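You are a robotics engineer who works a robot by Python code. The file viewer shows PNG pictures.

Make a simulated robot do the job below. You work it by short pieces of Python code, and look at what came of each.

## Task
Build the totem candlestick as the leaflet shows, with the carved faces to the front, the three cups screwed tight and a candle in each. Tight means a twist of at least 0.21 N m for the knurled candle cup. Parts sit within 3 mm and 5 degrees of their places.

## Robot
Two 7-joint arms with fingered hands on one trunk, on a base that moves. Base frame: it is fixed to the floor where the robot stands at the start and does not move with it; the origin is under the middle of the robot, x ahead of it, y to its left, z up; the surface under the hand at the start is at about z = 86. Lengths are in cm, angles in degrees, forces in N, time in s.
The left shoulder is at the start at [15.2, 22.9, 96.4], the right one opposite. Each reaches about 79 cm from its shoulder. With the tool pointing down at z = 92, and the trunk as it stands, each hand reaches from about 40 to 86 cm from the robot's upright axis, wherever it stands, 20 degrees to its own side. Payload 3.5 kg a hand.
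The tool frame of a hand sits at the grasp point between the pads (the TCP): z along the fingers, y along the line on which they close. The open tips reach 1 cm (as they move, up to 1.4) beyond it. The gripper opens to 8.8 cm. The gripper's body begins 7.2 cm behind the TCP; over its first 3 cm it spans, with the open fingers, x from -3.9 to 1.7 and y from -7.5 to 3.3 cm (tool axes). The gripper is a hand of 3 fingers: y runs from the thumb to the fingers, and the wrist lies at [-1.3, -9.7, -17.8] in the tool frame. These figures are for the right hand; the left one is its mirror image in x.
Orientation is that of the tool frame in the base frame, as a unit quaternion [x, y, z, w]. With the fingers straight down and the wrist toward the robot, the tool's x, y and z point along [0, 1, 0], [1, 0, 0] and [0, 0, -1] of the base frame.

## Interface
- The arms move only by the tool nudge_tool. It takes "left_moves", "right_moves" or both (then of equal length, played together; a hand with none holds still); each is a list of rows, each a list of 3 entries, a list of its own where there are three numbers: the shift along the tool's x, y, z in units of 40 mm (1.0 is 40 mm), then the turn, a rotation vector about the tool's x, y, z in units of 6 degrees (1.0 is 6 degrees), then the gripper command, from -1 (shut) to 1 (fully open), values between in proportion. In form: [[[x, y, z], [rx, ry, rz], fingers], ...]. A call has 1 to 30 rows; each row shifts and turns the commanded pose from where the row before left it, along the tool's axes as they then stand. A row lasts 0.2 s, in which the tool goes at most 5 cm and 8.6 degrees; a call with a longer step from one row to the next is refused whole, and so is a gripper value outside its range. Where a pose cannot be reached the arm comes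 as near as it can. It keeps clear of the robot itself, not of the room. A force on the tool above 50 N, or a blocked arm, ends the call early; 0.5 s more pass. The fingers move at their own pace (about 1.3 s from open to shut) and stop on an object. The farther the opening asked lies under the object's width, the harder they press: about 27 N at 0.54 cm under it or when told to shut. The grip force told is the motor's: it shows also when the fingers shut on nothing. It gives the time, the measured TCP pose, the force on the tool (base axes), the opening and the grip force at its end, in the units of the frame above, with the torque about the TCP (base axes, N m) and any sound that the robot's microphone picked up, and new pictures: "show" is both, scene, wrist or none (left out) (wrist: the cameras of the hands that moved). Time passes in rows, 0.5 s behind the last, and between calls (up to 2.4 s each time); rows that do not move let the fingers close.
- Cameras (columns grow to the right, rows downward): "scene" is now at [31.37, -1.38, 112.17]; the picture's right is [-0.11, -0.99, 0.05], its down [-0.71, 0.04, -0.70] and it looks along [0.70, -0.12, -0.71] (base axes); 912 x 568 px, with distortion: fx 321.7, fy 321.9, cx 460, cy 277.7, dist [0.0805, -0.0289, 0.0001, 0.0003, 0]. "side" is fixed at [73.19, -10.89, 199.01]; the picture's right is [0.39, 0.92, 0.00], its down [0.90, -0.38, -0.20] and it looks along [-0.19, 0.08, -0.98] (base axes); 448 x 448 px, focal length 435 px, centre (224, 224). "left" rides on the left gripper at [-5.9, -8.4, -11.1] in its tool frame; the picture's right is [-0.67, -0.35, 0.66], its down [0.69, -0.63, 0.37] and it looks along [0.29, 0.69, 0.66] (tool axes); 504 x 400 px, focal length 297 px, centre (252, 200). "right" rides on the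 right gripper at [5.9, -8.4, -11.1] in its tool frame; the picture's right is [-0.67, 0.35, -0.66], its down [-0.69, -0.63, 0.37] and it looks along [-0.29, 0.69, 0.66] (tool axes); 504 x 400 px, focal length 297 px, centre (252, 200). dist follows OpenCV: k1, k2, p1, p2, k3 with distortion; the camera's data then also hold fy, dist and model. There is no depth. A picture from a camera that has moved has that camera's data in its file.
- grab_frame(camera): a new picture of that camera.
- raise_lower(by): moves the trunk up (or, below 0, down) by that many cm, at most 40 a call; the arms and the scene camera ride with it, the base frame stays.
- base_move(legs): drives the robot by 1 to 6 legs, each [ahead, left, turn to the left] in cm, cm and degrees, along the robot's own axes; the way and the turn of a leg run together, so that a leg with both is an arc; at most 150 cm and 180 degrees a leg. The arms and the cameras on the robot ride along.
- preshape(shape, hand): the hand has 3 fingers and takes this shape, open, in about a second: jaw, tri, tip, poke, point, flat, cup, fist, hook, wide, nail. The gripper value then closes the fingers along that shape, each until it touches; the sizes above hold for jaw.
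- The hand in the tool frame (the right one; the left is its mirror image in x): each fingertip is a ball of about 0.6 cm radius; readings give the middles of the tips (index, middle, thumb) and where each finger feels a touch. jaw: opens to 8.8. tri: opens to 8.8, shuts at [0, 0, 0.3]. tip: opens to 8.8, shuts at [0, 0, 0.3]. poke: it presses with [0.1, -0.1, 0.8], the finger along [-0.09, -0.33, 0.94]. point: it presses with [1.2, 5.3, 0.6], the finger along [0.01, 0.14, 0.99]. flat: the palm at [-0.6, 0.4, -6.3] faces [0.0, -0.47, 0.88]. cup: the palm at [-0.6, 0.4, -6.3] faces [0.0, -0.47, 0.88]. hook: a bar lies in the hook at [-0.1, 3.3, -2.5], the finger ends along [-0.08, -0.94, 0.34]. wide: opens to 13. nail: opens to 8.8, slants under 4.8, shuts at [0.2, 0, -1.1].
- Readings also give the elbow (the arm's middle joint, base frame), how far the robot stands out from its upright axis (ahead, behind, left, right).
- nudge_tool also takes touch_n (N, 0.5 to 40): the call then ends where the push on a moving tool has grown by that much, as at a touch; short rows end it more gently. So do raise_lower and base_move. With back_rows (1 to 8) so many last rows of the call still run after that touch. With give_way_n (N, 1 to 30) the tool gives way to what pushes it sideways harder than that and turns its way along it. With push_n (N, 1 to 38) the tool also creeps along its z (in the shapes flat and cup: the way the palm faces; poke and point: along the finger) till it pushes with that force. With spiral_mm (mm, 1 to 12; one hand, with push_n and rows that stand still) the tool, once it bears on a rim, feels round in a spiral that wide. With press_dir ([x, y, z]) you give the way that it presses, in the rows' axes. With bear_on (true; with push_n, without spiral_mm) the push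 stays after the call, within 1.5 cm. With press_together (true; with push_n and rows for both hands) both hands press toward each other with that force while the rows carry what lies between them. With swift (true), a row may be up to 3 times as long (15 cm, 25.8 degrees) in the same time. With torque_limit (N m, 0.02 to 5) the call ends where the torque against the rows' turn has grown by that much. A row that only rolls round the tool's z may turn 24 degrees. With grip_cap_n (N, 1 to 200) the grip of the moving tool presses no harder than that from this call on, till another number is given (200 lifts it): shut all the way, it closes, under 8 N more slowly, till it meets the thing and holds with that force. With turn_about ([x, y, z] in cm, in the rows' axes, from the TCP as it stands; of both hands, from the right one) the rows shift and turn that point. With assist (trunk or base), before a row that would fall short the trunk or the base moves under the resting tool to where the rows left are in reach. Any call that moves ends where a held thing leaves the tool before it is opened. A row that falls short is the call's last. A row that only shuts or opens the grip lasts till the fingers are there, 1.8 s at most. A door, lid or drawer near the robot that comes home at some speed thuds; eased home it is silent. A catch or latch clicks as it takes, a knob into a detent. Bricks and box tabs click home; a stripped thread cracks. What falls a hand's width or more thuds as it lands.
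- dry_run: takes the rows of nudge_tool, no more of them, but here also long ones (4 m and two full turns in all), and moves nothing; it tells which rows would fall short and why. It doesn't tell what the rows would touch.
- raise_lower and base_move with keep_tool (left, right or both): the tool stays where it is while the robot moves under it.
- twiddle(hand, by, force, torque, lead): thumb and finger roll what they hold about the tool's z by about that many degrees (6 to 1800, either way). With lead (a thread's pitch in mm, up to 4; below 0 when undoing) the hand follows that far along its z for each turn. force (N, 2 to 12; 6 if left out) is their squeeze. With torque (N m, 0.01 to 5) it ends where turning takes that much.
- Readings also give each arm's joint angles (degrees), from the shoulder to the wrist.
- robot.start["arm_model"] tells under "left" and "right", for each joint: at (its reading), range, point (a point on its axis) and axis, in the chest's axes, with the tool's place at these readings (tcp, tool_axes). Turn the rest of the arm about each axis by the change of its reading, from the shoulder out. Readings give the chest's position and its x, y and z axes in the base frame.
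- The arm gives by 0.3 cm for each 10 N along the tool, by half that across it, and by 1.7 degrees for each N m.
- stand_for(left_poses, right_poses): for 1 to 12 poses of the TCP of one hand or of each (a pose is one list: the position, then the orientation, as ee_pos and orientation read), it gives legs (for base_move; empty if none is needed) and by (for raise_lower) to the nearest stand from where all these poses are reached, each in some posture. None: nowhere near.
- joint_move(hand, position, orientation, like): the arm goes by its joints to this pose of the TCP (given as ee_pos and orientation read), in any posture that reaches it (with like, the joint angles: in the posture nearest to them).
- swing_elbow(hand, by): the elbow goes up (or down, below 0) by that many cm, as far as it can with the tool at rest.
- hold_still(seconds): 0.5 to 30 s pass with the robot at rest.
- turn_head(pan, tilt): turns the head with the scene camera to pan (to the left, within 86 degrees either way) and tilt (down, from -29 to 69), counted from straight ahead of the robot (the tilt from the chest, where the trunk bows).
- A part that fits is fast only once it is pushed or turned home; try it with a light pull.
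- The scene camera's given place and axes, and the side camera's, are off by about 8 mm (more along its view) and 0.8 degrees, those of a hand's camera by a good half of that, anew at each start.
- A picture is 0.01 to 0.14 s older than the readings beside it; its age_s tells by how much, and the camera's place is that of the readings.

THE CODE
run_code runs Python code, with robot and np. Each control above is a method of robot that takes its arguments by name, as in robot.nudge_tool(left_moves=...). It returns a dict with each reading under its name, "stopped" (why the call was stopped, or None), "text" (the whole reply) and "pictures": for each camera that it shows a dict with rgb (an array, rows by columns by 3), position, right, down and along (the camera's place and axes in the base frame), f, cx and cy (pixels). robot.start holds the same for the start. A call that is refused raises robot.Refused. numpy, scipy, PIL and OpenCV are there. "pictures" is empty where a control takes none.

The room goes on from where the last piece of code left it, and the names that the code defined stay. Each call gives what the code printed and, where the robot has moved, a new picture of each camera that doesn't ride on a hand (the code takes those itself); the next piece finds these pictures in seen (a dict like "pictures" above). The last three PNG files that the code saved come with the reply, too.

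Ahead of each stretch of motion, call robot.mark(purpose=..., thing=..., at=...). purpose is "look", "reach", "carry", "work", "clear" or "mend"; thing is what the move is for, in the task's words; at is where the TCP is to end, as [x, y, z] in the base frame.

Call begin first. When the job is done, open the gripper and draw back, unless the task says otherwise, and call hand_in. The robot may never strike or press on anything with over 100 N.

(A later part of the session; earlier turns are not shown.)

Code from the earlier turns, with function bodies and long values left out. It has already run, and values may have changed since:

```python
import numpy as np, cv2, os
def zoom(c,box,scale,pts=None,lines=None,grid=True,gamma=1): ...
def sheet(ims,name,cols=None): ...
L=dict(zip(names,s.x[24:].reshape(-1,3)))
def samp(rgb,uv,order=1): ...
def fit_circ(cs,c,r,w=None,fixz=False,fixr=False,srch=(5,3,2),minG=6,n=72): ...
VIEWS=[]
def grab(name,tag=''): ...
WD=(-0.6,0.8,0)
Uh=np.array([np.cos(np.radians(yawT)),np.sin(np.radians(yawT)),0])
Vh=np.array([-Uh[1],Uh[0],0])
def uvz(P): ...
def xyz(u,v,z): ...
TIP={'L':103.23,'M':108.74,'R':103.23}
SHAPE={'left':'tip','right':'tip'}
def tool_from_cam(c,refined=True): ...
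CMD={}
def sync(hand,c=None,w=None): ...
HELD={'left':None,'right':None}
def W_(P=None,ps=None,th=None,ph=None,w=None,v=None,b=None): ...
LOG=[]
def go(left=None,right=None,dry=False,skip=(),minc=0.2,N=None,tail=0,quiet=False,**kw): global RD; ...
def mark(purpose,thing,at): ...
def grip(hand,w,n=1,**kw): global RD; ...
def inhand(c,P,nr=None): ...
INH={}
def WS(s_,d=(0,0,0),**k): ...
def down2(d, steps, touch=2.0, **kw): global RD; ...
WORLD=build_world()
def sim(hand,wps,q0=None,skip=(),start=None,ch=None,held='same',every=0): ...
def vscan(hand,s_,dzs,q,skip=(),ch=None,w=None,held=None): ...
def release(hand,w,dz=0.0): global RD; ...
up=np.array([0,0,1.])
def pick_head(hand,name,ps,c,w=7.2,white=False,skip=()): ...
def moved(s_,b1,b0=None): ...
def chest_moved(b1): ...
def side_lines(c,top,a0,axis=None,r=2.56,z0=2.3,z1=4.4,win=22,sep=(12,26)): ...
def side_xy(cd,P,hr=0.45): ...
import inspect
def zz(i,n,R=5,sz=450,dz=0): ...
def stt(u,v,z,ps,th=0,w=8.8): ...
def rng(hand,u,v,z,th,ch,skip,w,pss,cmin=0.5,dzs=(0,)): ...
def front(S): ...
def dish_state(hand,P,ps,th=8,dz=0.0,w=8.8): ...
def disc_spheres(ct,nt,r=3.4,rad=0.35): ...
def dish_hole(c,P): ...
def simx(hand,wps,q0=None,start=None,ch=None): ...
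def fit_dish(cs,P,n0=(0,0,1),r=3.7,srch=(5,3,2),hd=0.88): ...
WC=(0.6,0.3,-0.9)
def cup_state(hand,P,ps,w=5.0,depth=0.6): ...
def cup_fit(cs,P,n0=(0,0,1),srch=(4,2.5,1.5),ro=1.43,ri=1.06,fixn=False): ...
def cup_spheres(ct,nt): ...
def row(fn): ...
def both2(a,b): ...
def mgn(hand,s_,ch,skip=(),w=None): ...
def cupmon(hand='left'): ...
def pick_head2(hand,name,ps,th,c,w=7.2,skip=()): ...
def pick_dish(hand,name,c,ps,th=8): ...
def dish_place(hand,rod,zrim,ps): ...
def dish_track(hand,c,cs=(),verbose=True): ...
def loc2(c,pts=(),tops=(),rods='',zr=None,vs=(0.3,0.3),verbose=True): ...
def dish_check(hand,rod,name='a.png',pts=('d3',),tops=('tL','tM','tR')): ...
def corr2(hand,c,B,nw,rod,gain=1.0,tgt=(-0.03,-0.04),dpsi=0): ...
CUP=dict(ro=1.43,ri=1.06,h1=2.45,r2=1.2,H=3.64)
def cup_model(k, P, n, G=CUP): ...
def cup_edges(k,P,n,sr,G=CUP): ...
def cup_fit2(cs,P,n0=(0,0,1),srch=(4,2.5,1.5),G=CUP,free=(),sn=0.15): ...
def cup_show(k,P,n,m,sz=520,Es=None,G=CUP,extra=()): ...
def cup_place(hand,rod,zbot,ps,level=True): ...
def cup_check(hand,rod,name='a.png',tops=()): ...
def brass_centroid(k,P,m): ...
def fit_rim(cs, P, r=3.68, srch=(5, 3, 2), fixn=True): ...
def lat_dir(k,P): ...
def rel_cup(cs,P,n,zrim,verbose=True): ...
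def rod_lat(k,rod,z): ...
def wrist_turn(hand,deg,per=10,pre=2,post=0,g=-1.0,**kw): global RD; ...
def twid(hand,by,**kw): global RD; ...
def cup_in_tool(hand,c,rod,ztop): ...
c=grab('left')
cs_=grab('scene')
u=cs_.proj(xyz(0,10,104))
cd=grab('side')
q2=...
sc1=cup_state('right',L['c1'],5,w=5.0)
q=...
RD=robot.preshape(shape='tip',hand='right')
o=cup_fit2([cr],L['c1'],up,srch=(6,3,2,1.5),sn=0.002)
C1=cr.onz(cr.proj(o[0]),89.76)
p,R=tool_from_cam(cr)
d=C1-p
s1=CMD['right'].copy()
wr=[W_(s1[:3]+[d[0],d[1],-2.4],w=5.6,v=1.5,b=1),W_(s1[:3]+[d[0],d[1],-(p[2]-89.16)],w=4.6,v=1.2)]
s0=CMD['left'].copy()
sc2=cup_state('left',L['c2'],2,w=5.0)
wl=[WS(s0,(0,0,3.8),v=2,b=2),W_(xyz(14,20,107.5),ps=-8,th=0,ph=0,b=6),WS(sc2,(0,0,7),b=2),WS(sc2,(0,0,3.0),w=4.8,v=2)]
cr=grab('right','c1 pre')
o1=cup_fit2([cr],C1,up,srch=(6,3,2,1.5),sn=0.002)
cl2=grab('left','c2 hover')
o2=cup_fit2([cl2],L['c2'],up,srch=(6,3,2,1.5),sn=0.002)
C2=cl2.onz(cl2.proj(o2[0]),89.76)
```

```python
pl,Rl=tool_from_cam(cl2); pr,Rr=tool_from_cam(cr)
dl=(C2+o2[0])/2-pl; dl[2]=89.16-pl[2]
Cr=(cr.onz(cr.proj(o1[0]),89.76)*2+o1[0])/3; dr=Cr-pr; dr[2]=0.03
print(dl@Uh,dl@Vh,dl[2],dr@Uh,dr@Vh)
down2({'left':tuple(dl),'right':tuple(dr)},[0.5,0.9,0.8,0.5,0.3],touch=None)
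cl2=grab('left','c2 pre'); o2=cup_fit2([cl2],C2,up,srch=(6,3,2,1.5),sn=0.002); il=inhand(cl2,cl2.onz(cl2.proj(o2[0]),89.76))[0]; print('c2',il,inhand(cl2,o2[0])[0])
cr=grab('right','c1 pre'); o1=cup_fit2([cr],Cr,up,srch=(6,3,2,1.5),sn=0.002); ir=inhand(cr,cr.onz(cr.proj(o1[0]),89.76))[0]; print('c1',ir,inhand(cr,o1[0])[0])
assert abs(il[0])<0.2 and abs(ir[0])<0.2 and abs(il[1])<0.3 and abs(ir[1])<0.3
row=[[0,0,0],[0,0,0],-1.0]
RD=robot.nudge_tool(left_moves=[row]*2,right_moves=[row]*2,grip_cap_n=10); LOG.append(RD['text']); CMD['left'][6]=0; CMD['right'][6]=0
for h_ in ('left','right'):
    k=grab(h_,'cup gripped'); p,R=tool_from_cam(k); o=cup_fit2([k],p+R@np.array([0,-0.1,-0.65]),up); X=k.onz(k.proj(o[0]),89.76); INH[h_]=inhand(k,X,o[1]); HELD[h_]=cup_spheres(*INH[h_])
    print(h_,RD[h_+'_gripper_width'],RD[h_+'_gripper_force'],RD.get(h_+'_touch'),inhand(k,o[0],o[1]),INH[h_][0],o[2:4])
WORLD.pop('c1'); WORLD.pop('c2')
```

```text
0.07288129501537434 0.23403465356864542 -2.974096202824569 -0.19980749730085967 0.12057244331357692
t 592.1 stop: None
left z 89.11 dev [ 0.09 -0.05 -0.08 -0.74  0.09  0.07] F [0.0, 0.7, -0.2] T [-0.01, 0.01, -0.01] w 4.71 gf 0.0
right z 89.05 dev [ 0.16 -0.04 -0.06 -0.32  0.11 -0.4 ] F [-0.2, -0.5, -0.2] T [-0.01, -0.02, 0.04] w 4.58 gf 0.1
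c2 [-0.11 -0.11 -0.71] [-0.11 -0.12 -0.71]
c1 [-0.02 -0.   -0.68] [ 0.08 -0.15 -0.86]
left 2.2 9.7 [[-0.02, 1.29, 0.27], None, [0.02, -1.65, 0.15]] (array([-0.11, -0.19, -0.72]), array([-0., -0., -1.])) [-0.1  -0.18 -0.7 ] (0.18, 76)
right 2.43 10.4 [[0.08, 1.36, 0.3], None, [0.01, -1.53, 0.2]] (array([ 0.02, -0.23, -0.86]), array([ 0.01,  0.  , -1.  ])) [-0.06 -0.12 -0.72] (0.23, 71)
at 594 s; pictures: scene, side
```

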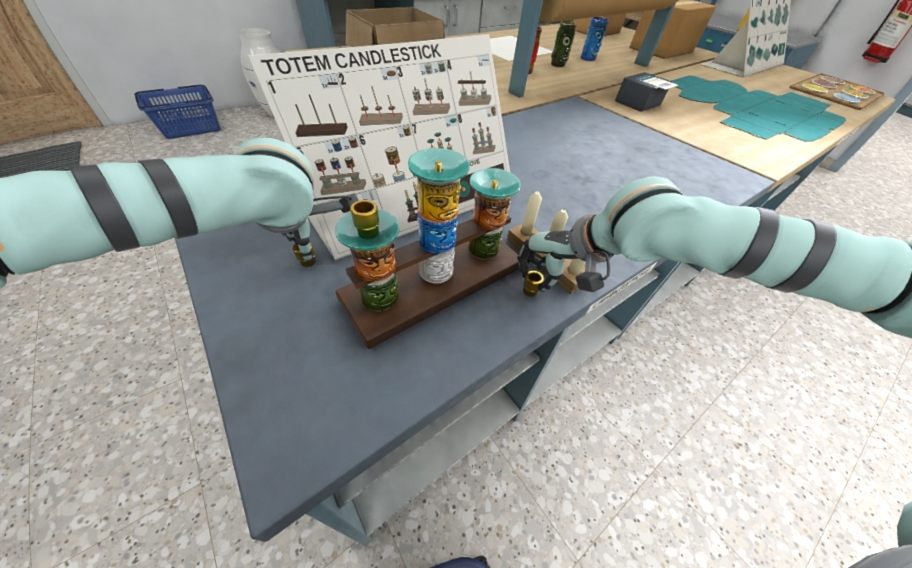

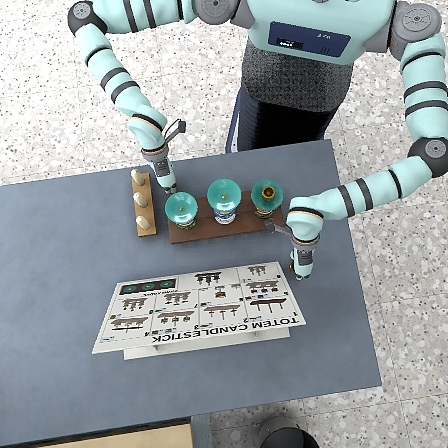

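```python
INH['right']=(np.array([-0.03,-0.15,-0.76]),INH['right'][1])
sq=cup_place('right','R',103.45,25)
s1=CMD['right'].copy()
wr=[WS(s1,(0,0,3),b=2,v=2),W_(xyz(-11.8,-13.2,101),b=4),W_(xyz(-8.5,-12,110),ps=18,b=4),WS(sq,(0,0,2.4),b=2,v=3),WS(sq,v=1.2)]
s0=CMD['left'].copy()
wl=[WS(s0,(0,0,3),b=2,v=2),W_(xyz(15.5,19,101),b=4),W_(xyz(9,18,112.5),ps=-15)]
print(simx('right',wr)[0]); print(simx('left',wl)[0])
mark('carry','candle cup',sq[:3])
go(left=wl,right=wr,skip=('table','rodR'),minc=0.2,tail=1)
def rel_cup(cs,P,n,zrim,rod):
    A=[];b=[]; B=P-CUP['H']*n
    for k in cs:
        oc=cup_fit2([k],P,n,srch=(2,1.5),sn=0.15 if k.name!='scene' else 0.01); Bk=oc[0]-CUP['H']*oc[1]
        D=fit_rim([k],np.r_[L['rod'+rod][:2],zrim])[0]; t=lat_dir(k,B)
        ang=lambda X:((X-k.p)@t)/np.linalg.norm((X-k.p)[:2]); o=(ang(Bk)-ang(D))*np.linalg.norm((B-k.p)[:2])
        print(' ',k.name,'dir',np.round([t@Uh,t@Vh],2),'cup-dish %.3f'%o,'cup %.3f dish %.3f'%((Bk-L['rod'+rod])@t,(D-L['rod'+rod])@t),'rod',rod_lat(k,rod,zrim-0.8) if k.name=='scene' else '')
        A.append([t@Uh,t@Vh]); b.append(o)
    return np.linalg.lstsq(np.array(A),np.array(b),rcond=None)[0]
c,cs_,cd,P2,n2=cup_check('right','R')
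print(rel_cup([c,cs_],P2,n2,102.85,'R'))
```

```text
elb min [-46. -25. 109.] end [-33. -22. 112.] mg [24.  4.] e 0.0 q [ 86.  65. -42.  86. 122. -93.  23.]
elb min [ -1.  44. 112.] end [ -4.  49. 124.] mg [49.  1.] e 0.0 q [ 121.   53.  -74.   90.  114. -107.  104.]
left rows 12 clear [(2.1, 'dL', 35, 0), (4.7, 'leaf', 57, 4)] ik 0.01 q [ 121.   53.  -74.   90.  114. -107.  104.]
right rows 12 clear [(0.2, 'dR', 58, 11), (1.8, 'base', 13, 0)] ik 0.01 q [ 86.  65. -42.  86. 122. -93.  23.]
left t 597.3 uvz [  9.03  18.04 112.33] ang [-15.67  -0.08  -0.31] w 2.18 gf 9.8 dev [ 0.04  0.03 -0.17 -0.67 -0.08 -0.31] F [-0.3, 0.3, -1.4] T [-0.02, -0.02, -0.03] q [120.5, 53.5, -73.9, 91.9, 113.5, -107.1, 104.1]
right t 597.3 uvz [  0.38  -9.99 106.51] ang [24.56  0.68 -0.63] w 2.41 gf 9.8 dev [ 0.22 -0.16  0.2  -0.44 -0.12 -0.35] F [0.1, -0.2, -0.3] T [0.02, 0.04, -0.02] q [86.3, 65.8, -41.9, 87.7, 121.5, -92.2, 24.3]
   left_touch : [[-0.02, 1.22, 0.33], None, [0.02, -1.54, 0.21]]
   right_touch : [[0.06, 1.44, 0.31], None, [-0.08, -1.53, 0.23]]
   left joints allow a turn about the tool's z of : [110.0, -70.0]
   right joints allow a turn about the tool's z of : [140.0, -60.0]
right cup R dv [-0.02  0.03  0.14 -0.01 -0.01  0.03] n 18 rms 0.13
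scene  dv [-0.05  0.06  0.03 -0.    0.06 -0.05] n 23 rms 0.17
 wrist: bottom off [ 0.14 -0.1 ] gap 0.61 tilt [ 0.44 -0.62] (0.23, 63) in hand (array([-0.13, -0.17, -0.78]), array([-0.  ,  0.01, -1.  ]))
 two:   bottom off [ 1.04 -0.94] gap -0.05 tilt [ 1.08 -0.9 ] (0.22, 104)
  right dir [0.23 0.97] cup-dish -0.186 cup -0.141 dish -0.058 rod 
  scene dir [0.71 0.71] cup-dish 0.022 cup 0.071 dish 0.050 rod (np.float64(-0.07), np.float64(0.9))
[ 0.29 -0.26]
at 597 s; pictures: scene, side, a.png
```

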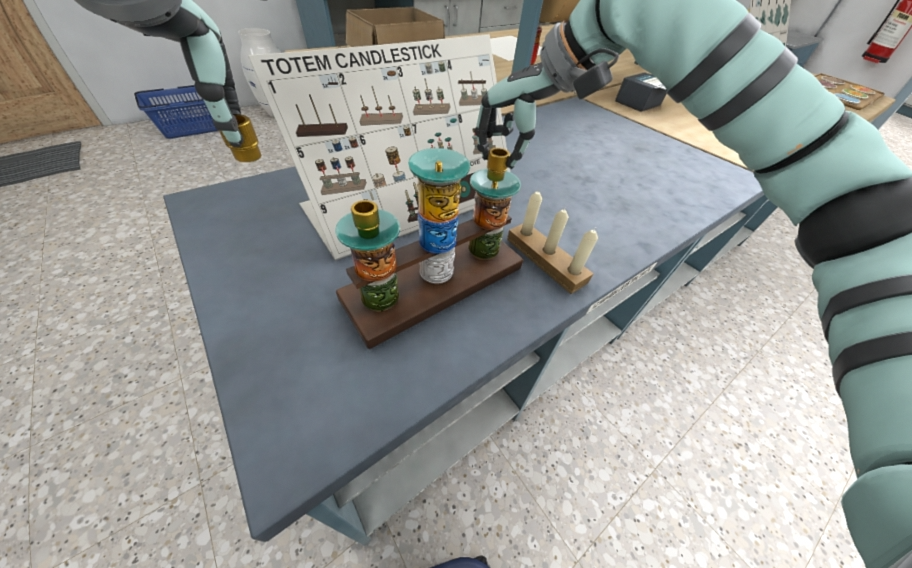

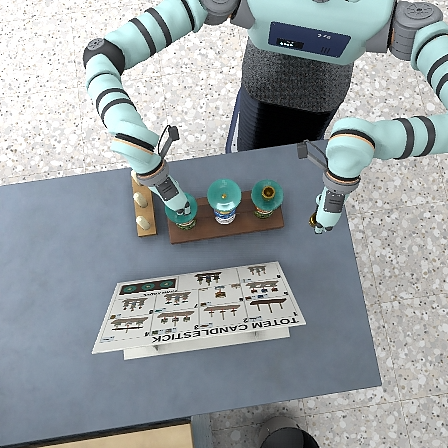

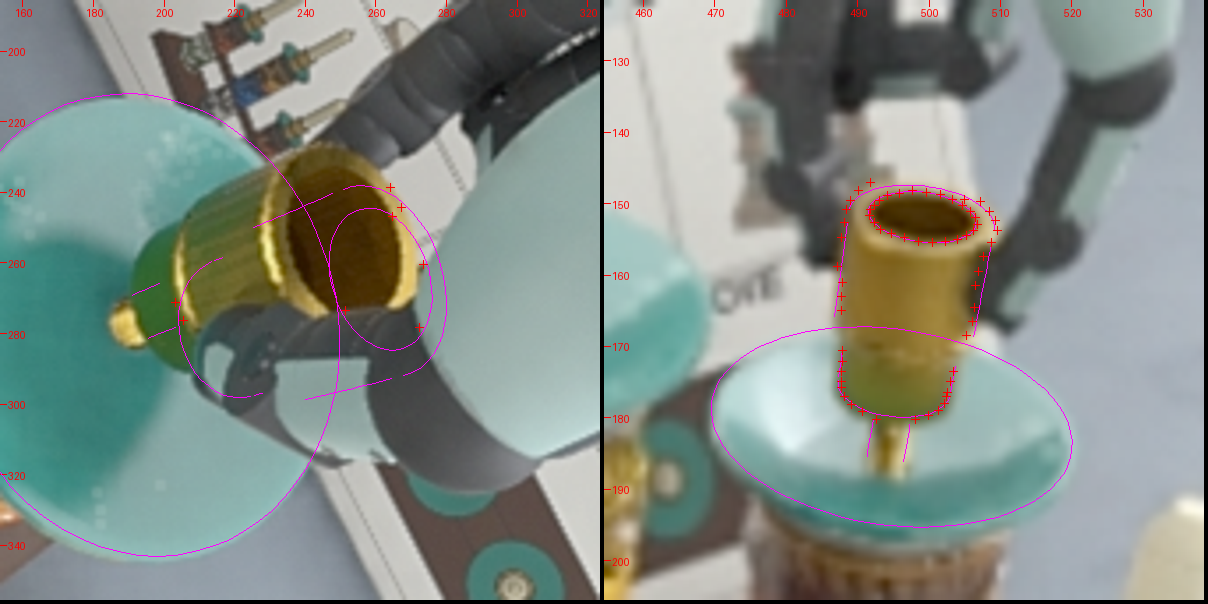

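```python
src=inspect.getsource(cup_fit2).replace("(x[3:5]-nn0)/sn*0.3]","(x[3:5]-nn0)/sn*0.3]").replace("s=least_squares(f,np.r_[P,nr[:2]/nr[2],[G[a] for a in free]],loss='cauchy',f_scale=0.3)","x0=np.r_[P,nr[:2]/nr[2],[G[a] for a in free]]; s=least_squares(lambda d_:f(x0+d_),x0*0,loss='cauchy',f_scale=0.3,bounds=(-0.35,0.35),diff_step=None); s.x=s.x+x0")
exec(src)
INH['right']=(np.array([-0.13,-0.17,-0.78]),np.array([0,0.01,-1.]))
c,cs_,cd,P2,n2=cup_check('right','R')
def rod_lat2(k,rod,z0,z1):
    o=[]
    for z in np.linspace(z0,z1,5):
        Pz=np.r_[L['rod'+rod][:2],z]; t=lat_dir(k,Pz); s=np.arange(-0.9,0.91,0.01); I=samp(k.rgb,k.proj(Pz+np.outer(s,t)))+10; b=(I[:,0]-0.3*I[:,1]-0.7*I[:,2])/I.sum(1); b=b-np.median(np.r_[b[:15],b[-15:]]); m=b>0.45*np.percentile(b,85); o.append((round((s[m].min()+s[m].max())/2,3),round(s[m].max()-s[m].min(),2)))
    return np.array(o)
print(rel_cup([c,cs_],P2,n2,102.85,'R'))
print(rod_lat2(c,'R',101.7,102.1).T); print(rod_lat2(cs_,'R',101.9,102.5).T)
```

```text
right cup R dv [-0.02  0.03  0.14 -0.01 -0.01  0.03] n 18 rms 0.13
scene  dv [-0.05  0.06  0.03 -0.    0.06 -0.05] n 23 rms 0.17
 wrist: bottom off [ 0.12 -0.09] gap 0.62 tilt [ 0.5  -0.72] (0.2, 63) in hand (array([-0.13, -0.17, -0.79]), array([-0.  ,  0.01, -1.  ]))
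 two:   bottom off [ 0.16 -0.1 ] gap 0.57 tilt [ 0.69 -0.67] (0.33, 146)
  right dir [0.17 0.99] cup-dish -0.025 cup -0.074 dish -0.049 rod 
  scene dir [0.71 0.7 ] cup-dish 0.022 cup 0.085 dish 0.062 rod (np.float64(-0.07), np.float64(0.9))
[ 0.07 -0.04]
[[-0.05 -0.06 -0.06 -0.07 -0.07]
 [ 0.9   0.91  0.9   0.89  0.98]]
[[-0.07 -0.05 -0.04 -0.03 -0.03]
 [ 0.79  0.76  0.72  0.66  0.66]]
at 597 s; pictures: a.png
```

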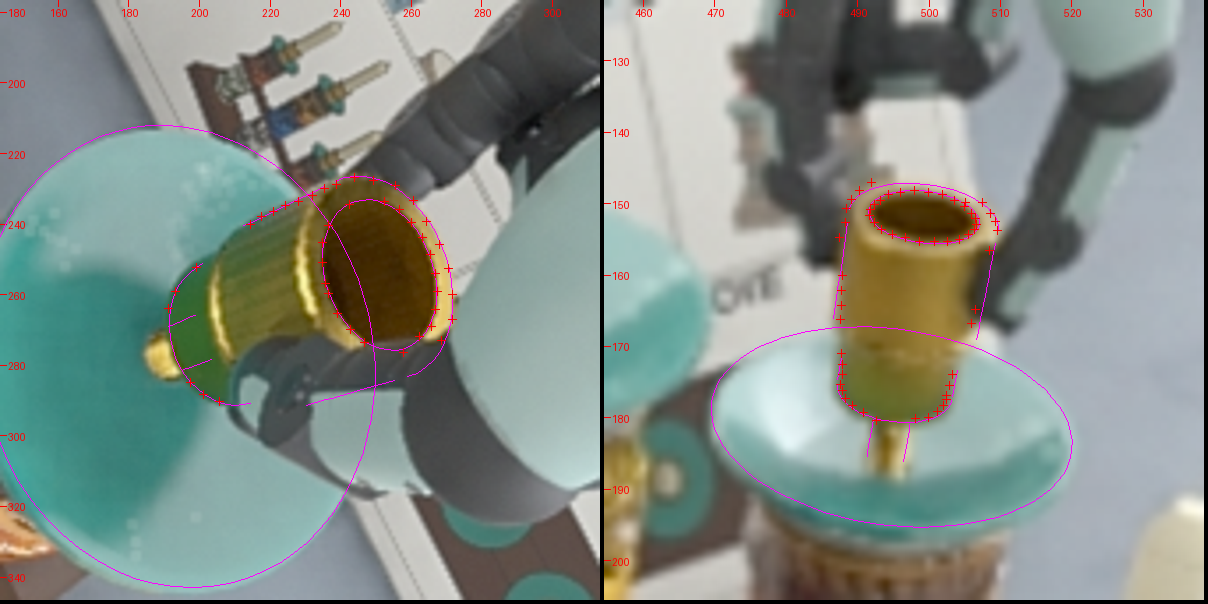

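```python
B=P2-CUP['H']*n2
d=corr2('right',c,B,n2,'R',0.8,tgt=(0.02,-0.06)); d[2]=-0.35
down2({'right':tuple(d)},[0.4,0.4,0.2],touch=2.5)
c,cs_,cd,P2,n2=cup_check('right','R')
print(rel_cup([c,cs_],P2,n2,102.85,'R'))
print(rod_lat2(c,'R',101.6,101.9).T); print(rod_lat2(cs_,'R',101.9,102.2).T)
```

```text
corr uv -0.17277515586875664 0.06685491046857409 [-0.    0.01 -0.72 -0.28]
t 598.3 stop: None
right z 106.07 dev [ 0.14 -0.13  0.11 -0.45  0.25 -0.36] F [0.6, 0.1, 0.2] T [0.01, -0.02, 0.03] w 2.41 gf 9.8
   left_touch : [[0.01, 1.23, 0.25], None, [-0.09, -1.56, 0.2]]
   right_touch : [[-0.01, 1.39, 0.29], None, [-0.13, -1.54, 0.14]]
right cup R dv [-0.02  0.06 -0.03 -0.    0.06 -0.01] n 18 rms 0.12
scene  dv [-0.06  0.06  0.01 -0.    0.05 -0.04] n 22 rms 0.17
 wrist: bottom off [-0.01 -0.02] gap 0.29 tilt [ 0.38 -0.56] (0.31, 63) in hand (array([-0.12, -0.18, -0.8 ]), array([-0.01,  0.02, -1.  ]))
 two:   bottom off [ 0.05 -0.05] gap 0.21 tilt [ 0.67 -0.35] (0.36, 124)
  right dir [0.17 0.98] cup-dish 0.038 cup -0.026 dish -0.063 rod 
  scene dir [0.71 0.7 ] cup-dish -0.096 cup -0.044 dish 0.052 rod (np.float64(-0.12), np.float64(0.84))
[-0.21  0.08]
[[ 0.01 -0.01 -0.04 -0.06 -0.07]
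 [ 1.05  1.21  1.31  1.4   1.44]]
[[-0.12 -0.1  -0.1  -0.1  -0.08]
 [ 0.76  0.77  0.74  0.73  0.7 ]]
at 598 s; pictures: scene, side, a.png
```

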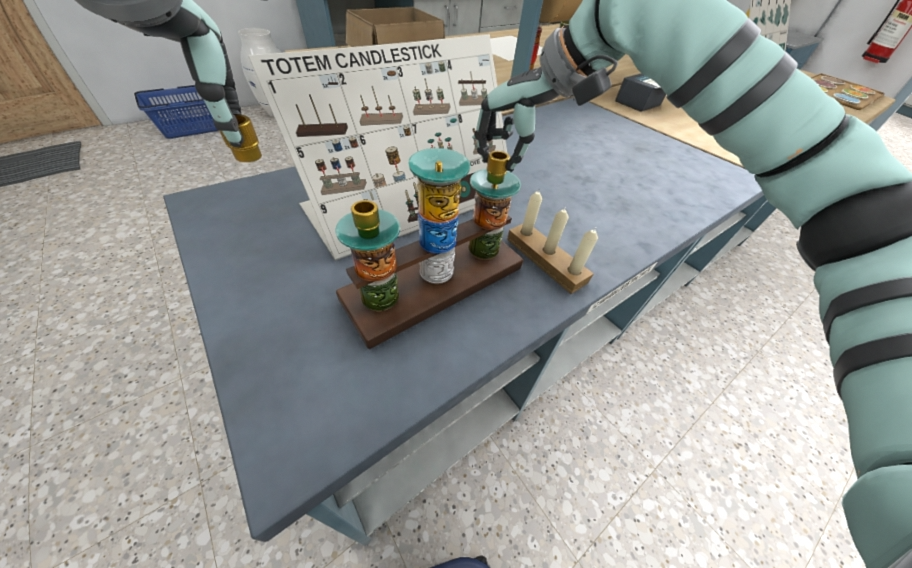

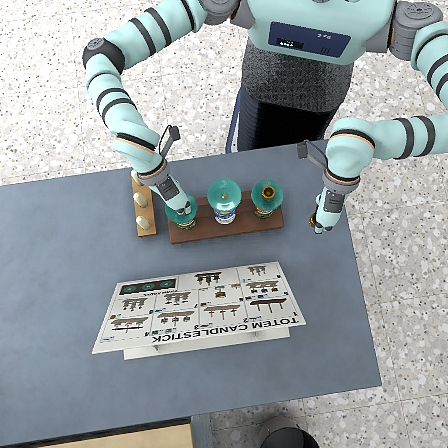

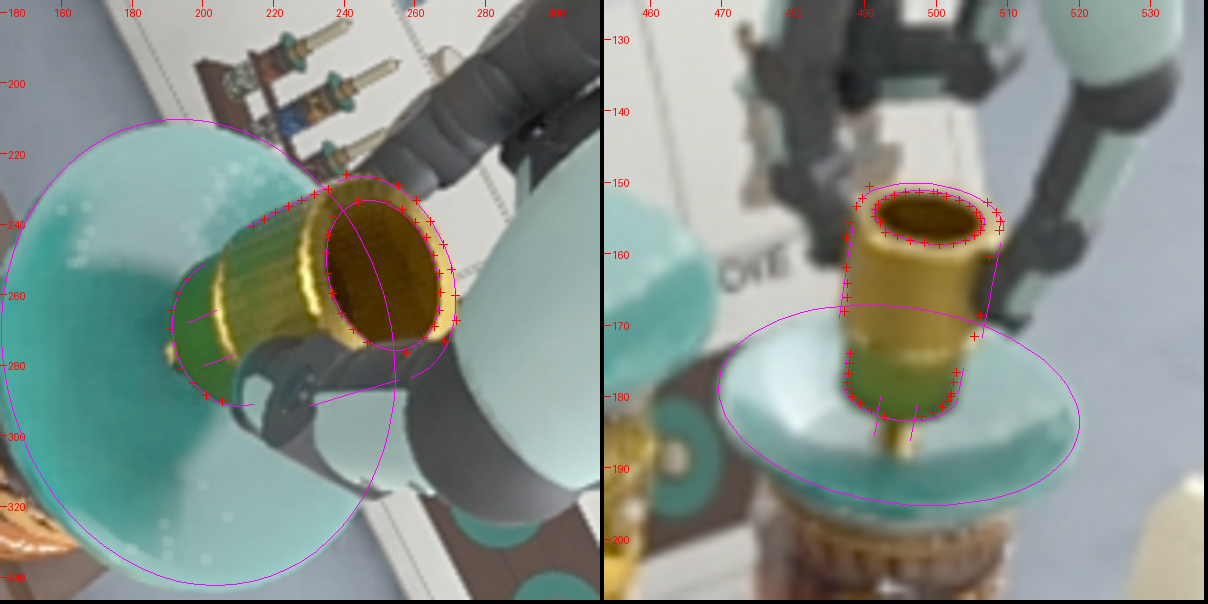

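```python
down2({'right':(0,0,-1.0)},[0.12]*8,touch=2.5)
c,cs_,cd,P2,n2=cup_check('right','R')
gap=(P2-CUP['H']*n2)[2]-TIP['R']
if gap<-0.2 and np.degrees(np.arccos(n2[2]))<2.5:
    mark('work','candle cup',CMD['right'][:3])
    wrist_turn('right',50,push_n=3,torque_limit=0.12)
    c,cs_,cd,P2,n2=cup_check('right','R')
```

```text
t 600.3 stop: stopped in row 7 (right hand): the force on the tool changed by as much as was asked; the commanded pose now lies on the row's line, as far along as the tool got
right z 105.42 dev [ 0.02  0.02  0.   -0.45  0.25 -0.36] F [1.9, 0.2, -0.6] T [0.03, -0.01, 0.03] w 2.41 gf 11.0
   left_touch : [[0.03, 1.16, 0.3], None, [-0.01, -1.58, 0.19]]
   right_touch : [[0.02, 1.41, 0.29], None, [-0.17, -1.39, 0.2]]
right cup R dv [ 0.09 -0.03 -0.06  0.02  0.02  0.01] n 16 rms 0.14
scene  dv [-0.07  0.06  0.01 -0.01  0.04 -0.04] n 22 rms 0.17
 wrist: bottom off [-0.06 -0.05] gap -0.39 tilt [1.06 0.54] (0.36, 60) in hand (array([-0.16, -0.06, -0.77]), array([ 0.01,  0.04, -1.  ]))
 two:   bottom off [ 0.   -0.19] gap -0.48 tilt [1.41 1.19] (0.27, 107)
t 602.2 stop: None uvz [  0.35  -9.83 105.27] [-25.36  -0.62  -2.12] F [-0.8, 1.2, 0.2] T [0.01, 0.01, -0.01] w 2.44
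[('left_touch', [[0.03, 1.24, 0.32], None, [0.04, -1.59, 0.21]]), ('right_touch', [[0.06, 1.32, 0.35], None, [-0.11, -1.47, 0.22]]), ("right joints allow a turn about the tool's z of", [90.0, -110.0])]
right cup R dv [ 0.04 -0.03  0.07 -0.03  0.07  0.1 ] n 24 rms 0.13
scene  dv [-0.08  0.11 -0.01 -0.03  0.01 -0.08] n 23 rms 0.27
 wrist: bottom off [-0.1   0.12] gap -0.34 tilt [0.56 0.42] (0.19, 77) in hand (array([-0.18, -0.22, -0.89]), array([-0.  ,  0.04, -1.  ]))
 two:   bottom off [-0.09  0.1 ] gap -0.36 tilt [0.62 0.41] (0.3, 105)
at 602 s; pictures: scene, side, a.png
```

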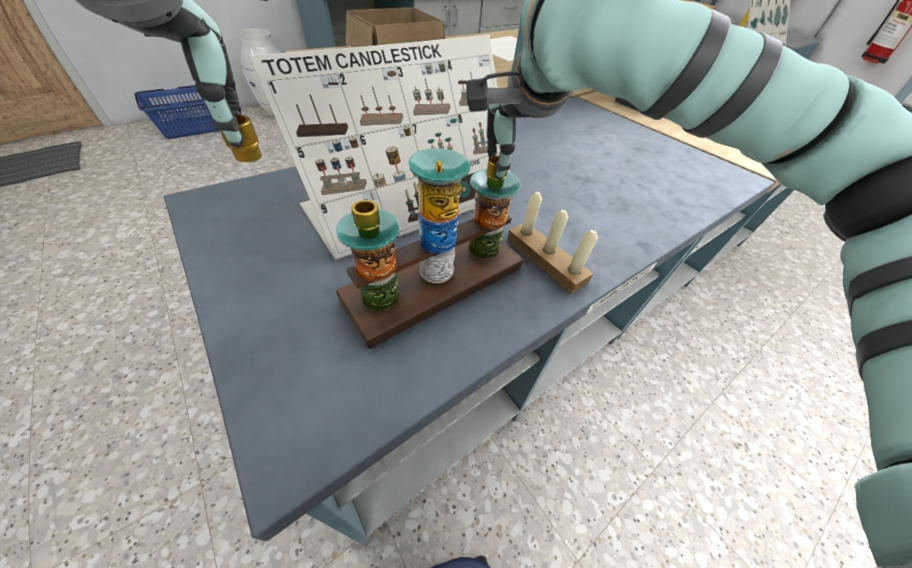

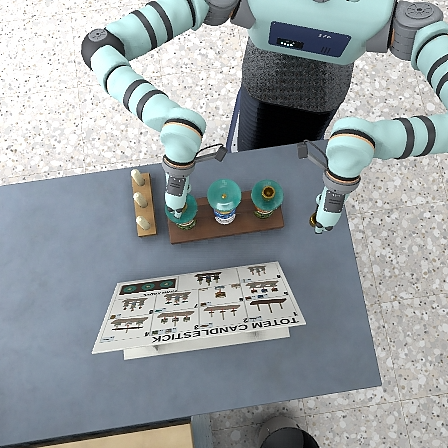

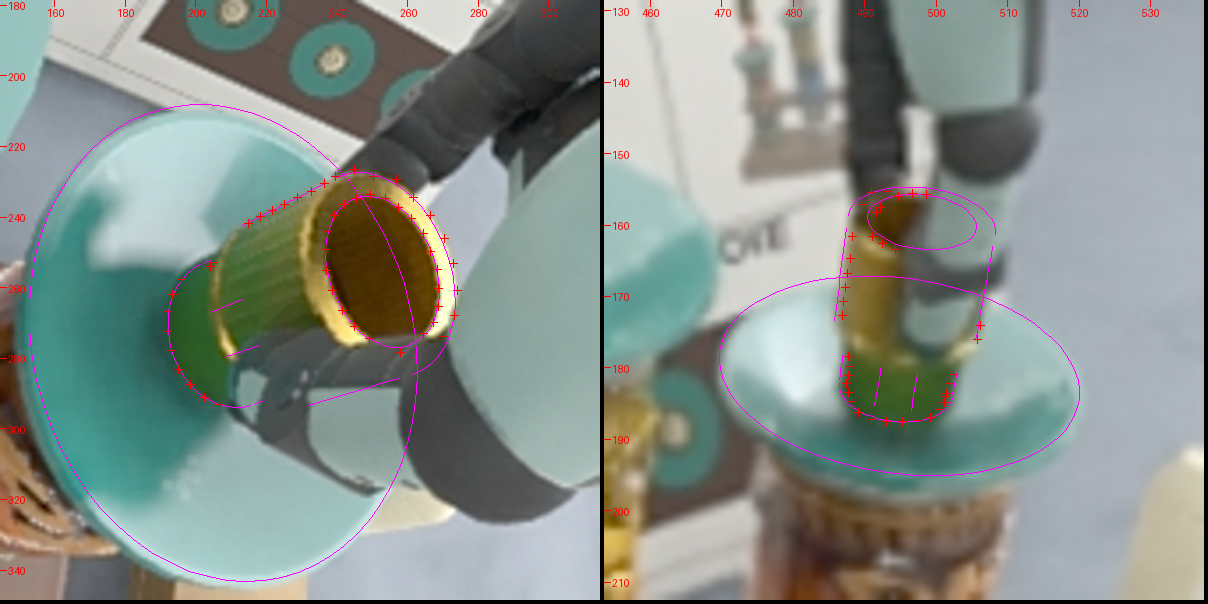

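```python
twid('right',900,force=6,torque=0.1,lead=1.25)
def cup_top(k,rod,z0):
    o_=cup_fit2([k],np.r_[L['rod'+rod][:2],z0],up,srch=(6,3,2),sn=0.001); X=o_[0]; dd=X-k.p; t=((L['rod'+rod]-k.p)[:2]@dd[:2])/(dd[:2]@dd[:2]); return round(float((k.p+t*dd)[2]),2)
print('top before',cup_top(cs_,'R',106.1),cup_top(c,'R',106.1))
c,cs_,cd,P2,n2=cup_check('right','R')
print('top after',cup_top(cs_,'R',105.8),cup_top(c,'R',105.8))
kl=cupmon()
```

```text
t 602.2 -> 651.8 stop: None uvz [  0.35  -9.85 105.03] [-25.15  -0.62  -2.11] F [0.7, -0.4, 0.8] T [-0.03, -0.03, -0.02] w 3.07 [[0.37, 2.14, 0.46], [-0.85, -0.23, -4.25], [-0.4, -2.25, 0.34]]
[('left_touch', [[0.0, 1.32, 0.29], None, [0.13, -1.69, 0.25]]), ('fingers rolled', 899.0), ('strokes', 25)]
top before 105.98 106.06
right cup R dv [ 0.1   0.   -0.01 -0.1  -0.04  0.05] n 22 rms 0.4
scene  dv [-0.08  0.13 -0.05 -0.04 -0.01 -0.09] n 23 rms 0.42
 wrist: bottom off [-0.11  0.04] gap -0.78 tilt [0.33 0.46] (0.21, 81) in hand (array([-0.21, -0.25, -0.8 ]), array([-0.  ,  0.04, -1.  ]))
 two:   bottom off [-0.11  0.01] gap -0.81 tilt [0.47 0.65] (0.33, 115)
top after 105.7 105.67
t 651.8 cup in tool [-0.1  -0.11 -0.65] tips [0.01, 1.66, 0.34] [-0.01, -2.0, 0.12]
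at 652 s; pictures: scene, side, a.png
```

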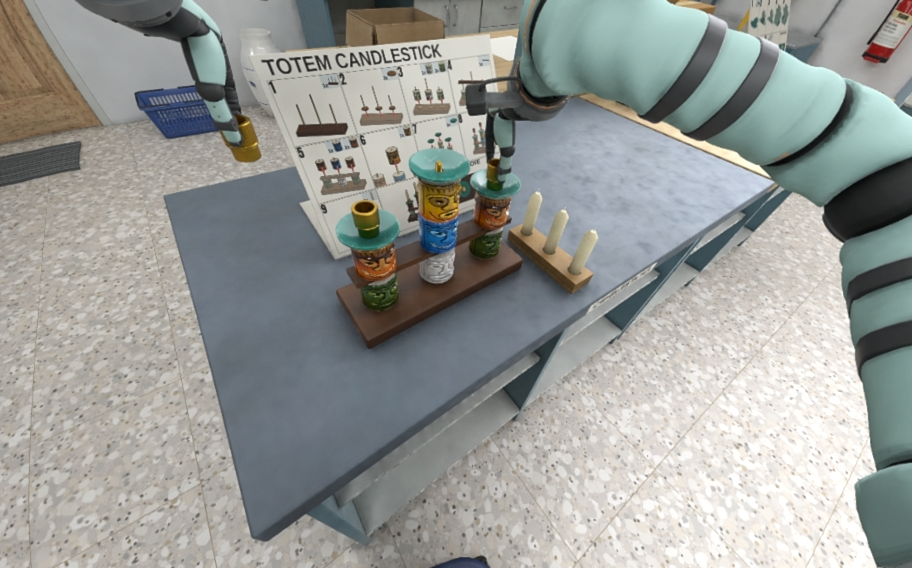

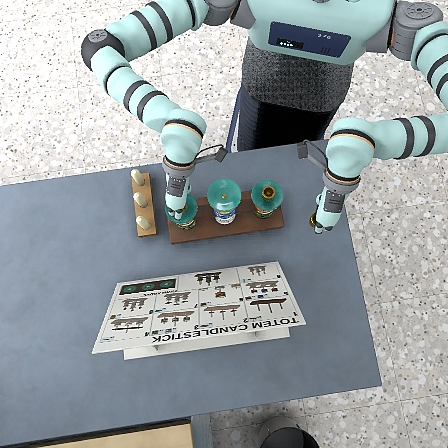

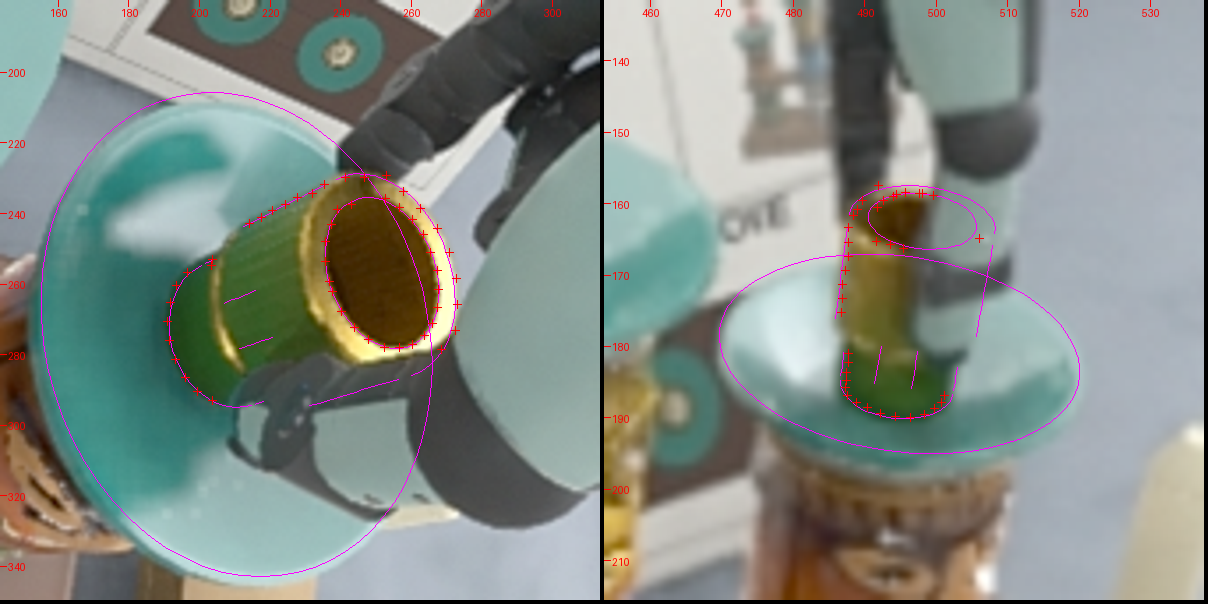

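```python
twid('right',720,force=7,torque=0.1,lead=1.25)
c,cs_,cd,P2,n2=cup_check('right','R')
print('top after',cup_top(cs_,'R',105.6),cup_top(c,'R',105.6))
```

```text
t 651.8 -> 666.8 stop: the twist at the wrist rose to the torque asked for uvz [  0.24  -9.98 104.99] [-25.15  -0.62  -2.11] F [-0.4, 0.0, 0.3] T [0.0, -0.02, 0.03] w 3.26 [[-0.06, 2.05, 0.34], [-0.74, -0.22, -4.31], [-0.04, -2.34, 0.08]]
[('left_mean force', [0.23, -0.07, -0.77]), ('left_touch', [[-0.07, 1.35, 0.25], None, [0.05, -1.56, 0.21]]), ('right_mean force', [-0.87, 0.74, 0.22]), ('fingers rolled', 210.0), ('strokes', 6)]
right cup R dv [ 0.02 -0.04  0.04 -0.14 -0.05  0.01] n 22 rms 0.52
scene  dv [-0.08  0.11 -0.03 -0.03 -0.   -0.07] n 23 rms 0.39
 wrist: bottom off [-0.12  0.07] gap -0.82 tilt [0.21 0.48] (0.16, 81) in hand (array([-0.19, -0.28, -0.85]), array([-0.  ,  0.04, -1.  ]))
 two:   bottom off [-0.13  0.05] gap -0.83 tilt [0.41 0.71] (0.32, 106)
top after 105.62 105.59
at 667 s; pictures: scene, side, a.png
```

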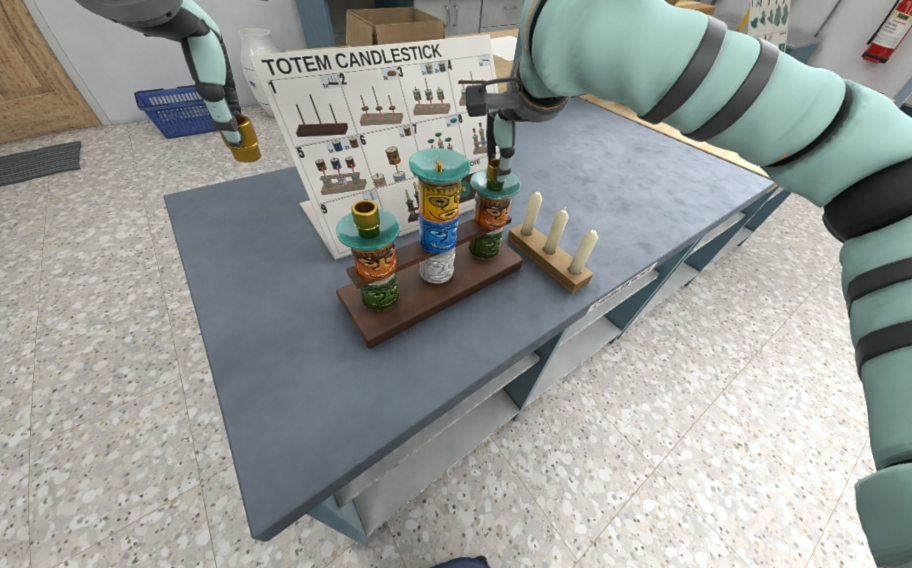

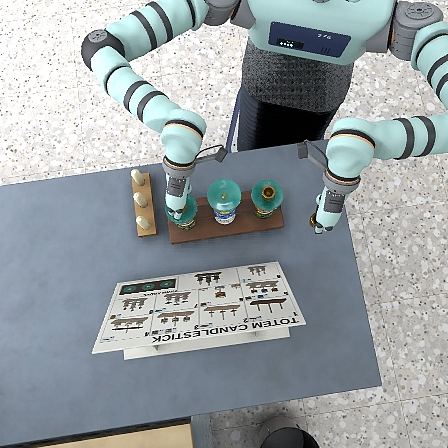

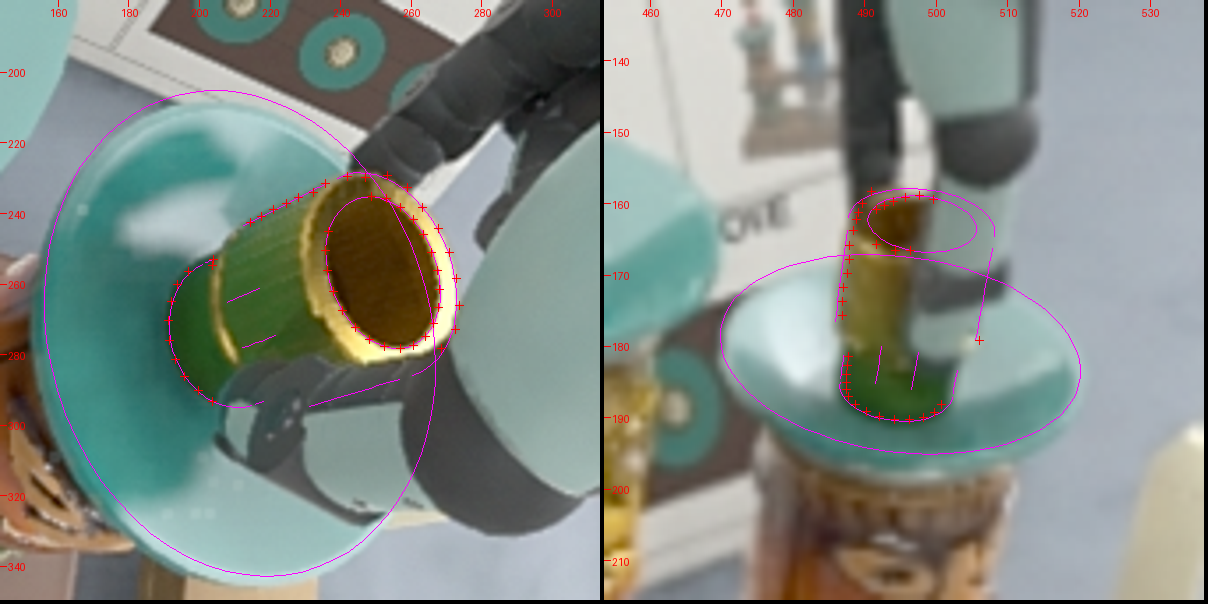

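```python
def hard_grip(hand,shift):
    global RD
    g=float(np.clip((RD[hand+'_gripper_width']+0.0)/4.4-1,-1,1))
    rows=[[[shift[0]/4,shift[1]/4,0],[0,0,0],-1.0],[[0,0,0],[0,0,0],-1.0],[[0,0,0],[0,0,0],-1.0]]
    RD=robot.nudge_tool(**{hand+'_moves':rows},grip_cap_n=200); LOG.append(RD['text']); sync(hand,w=0)
    print('t',RD['clock'],RD['stopped'],'w',RD[hand+'_gripper_width'],'gf',RD[hand+'_gripper_force'],'touch',RD.get(hand+'_touch'),'F',RD.get(hand+'_mean force'),'T',RD[hand+'_wrist_torque'])
hard_grip('right',(-0.1,-0.1))
INH['right']=(np.array([-0.05,-0.1,-0.7]),np.array([0,0.035,-1.]))
wrist_turn('right',48,per=3,pre=0,torque_limit=0.27)
print(RD['right_fingertips'],RD['right_gripper_force'],RD['right_joint angles'])
```

```text
t 668.5 None w 2.0 gf 27.4 touch [[0.03, 1.28, 0.32], None, [-0.05, -1.52, 0.18]] F [0.65, 0.5, 0.46] T [0.0, 0.0, 0.07]
t 672.8 stop: None uvz [  0.38  -9.87 104.87] [-72.61  -0.54  -2.74] F [8.5, 0.3, 0.2] T [-0.03, 0.0, 0.32] w 2.01
[('left_touch', [[0.04, 1.19, 0.31], None, [0.07, -1.62, 0.32]]), ('right_touch', [[0.07, 1.28, 0.35], None, [0.0, -1.29, 0.18]]), ("right joints allow a turn about the tool's z of", [40.0, -160.0])]
[[0.21, 1.56, 0.27], [-0.66, -0.2, -4.86], [0.19, -1.75, 0.18]] 27.2 [116.2, 57.0, -84.5, 92.1, 120.2, -130.0, 153.4]
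at 673 s; pictures: scene, side
```

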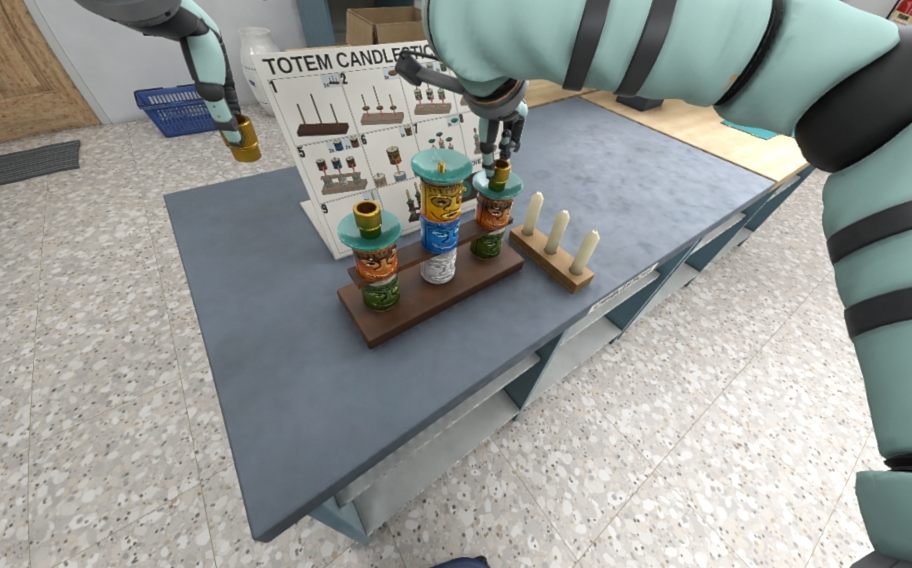

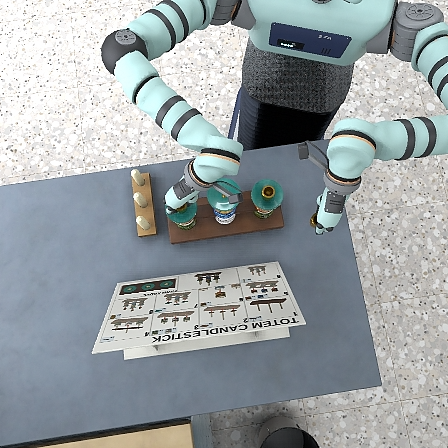

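```python
cd=grab('side'); sides=[v for v in VIEWS if v.name=='side']
for k in (sides[-2],cd):
    print([np.round(uvz(fit_circ([k],np.r_[L['rod'+r][:2],z],3.7,w=WD,fixz=True)[0])[:2],2).tolist() for r,z in (('L',102.85),('M',108.35),('R',102.85))])
F=np.array(RD['right_wrist_force']); print(F@Uh,F@Vh)
cs2=grab('scene'); u=cs2.proj(xyz(0,0,97)); u2=cd.proj(xyz(0,0,95))
sheet([zoom(k,(u[0]-115,u[1]-105,u[0]+105,u[1]+115),3.2) for k in (cs_,cs2)],'a.png')
sheet([zoom(k,(u2[0]-70,u2[1]-45,u2[0]+75,u2[1]+40),5.5) for k in (sides[-2],cd)],'b.png')
```

```text
[[-0.12, 9.94], [-0.11, -0.1], [-0.1, -10.09]]
[[-0.2, 9.91], [-0.23, -0.1], [-0.18, -10.08]]
8.1679361814336 2.3716699888534034
at 673 s; pictures: a.png, b.png
```

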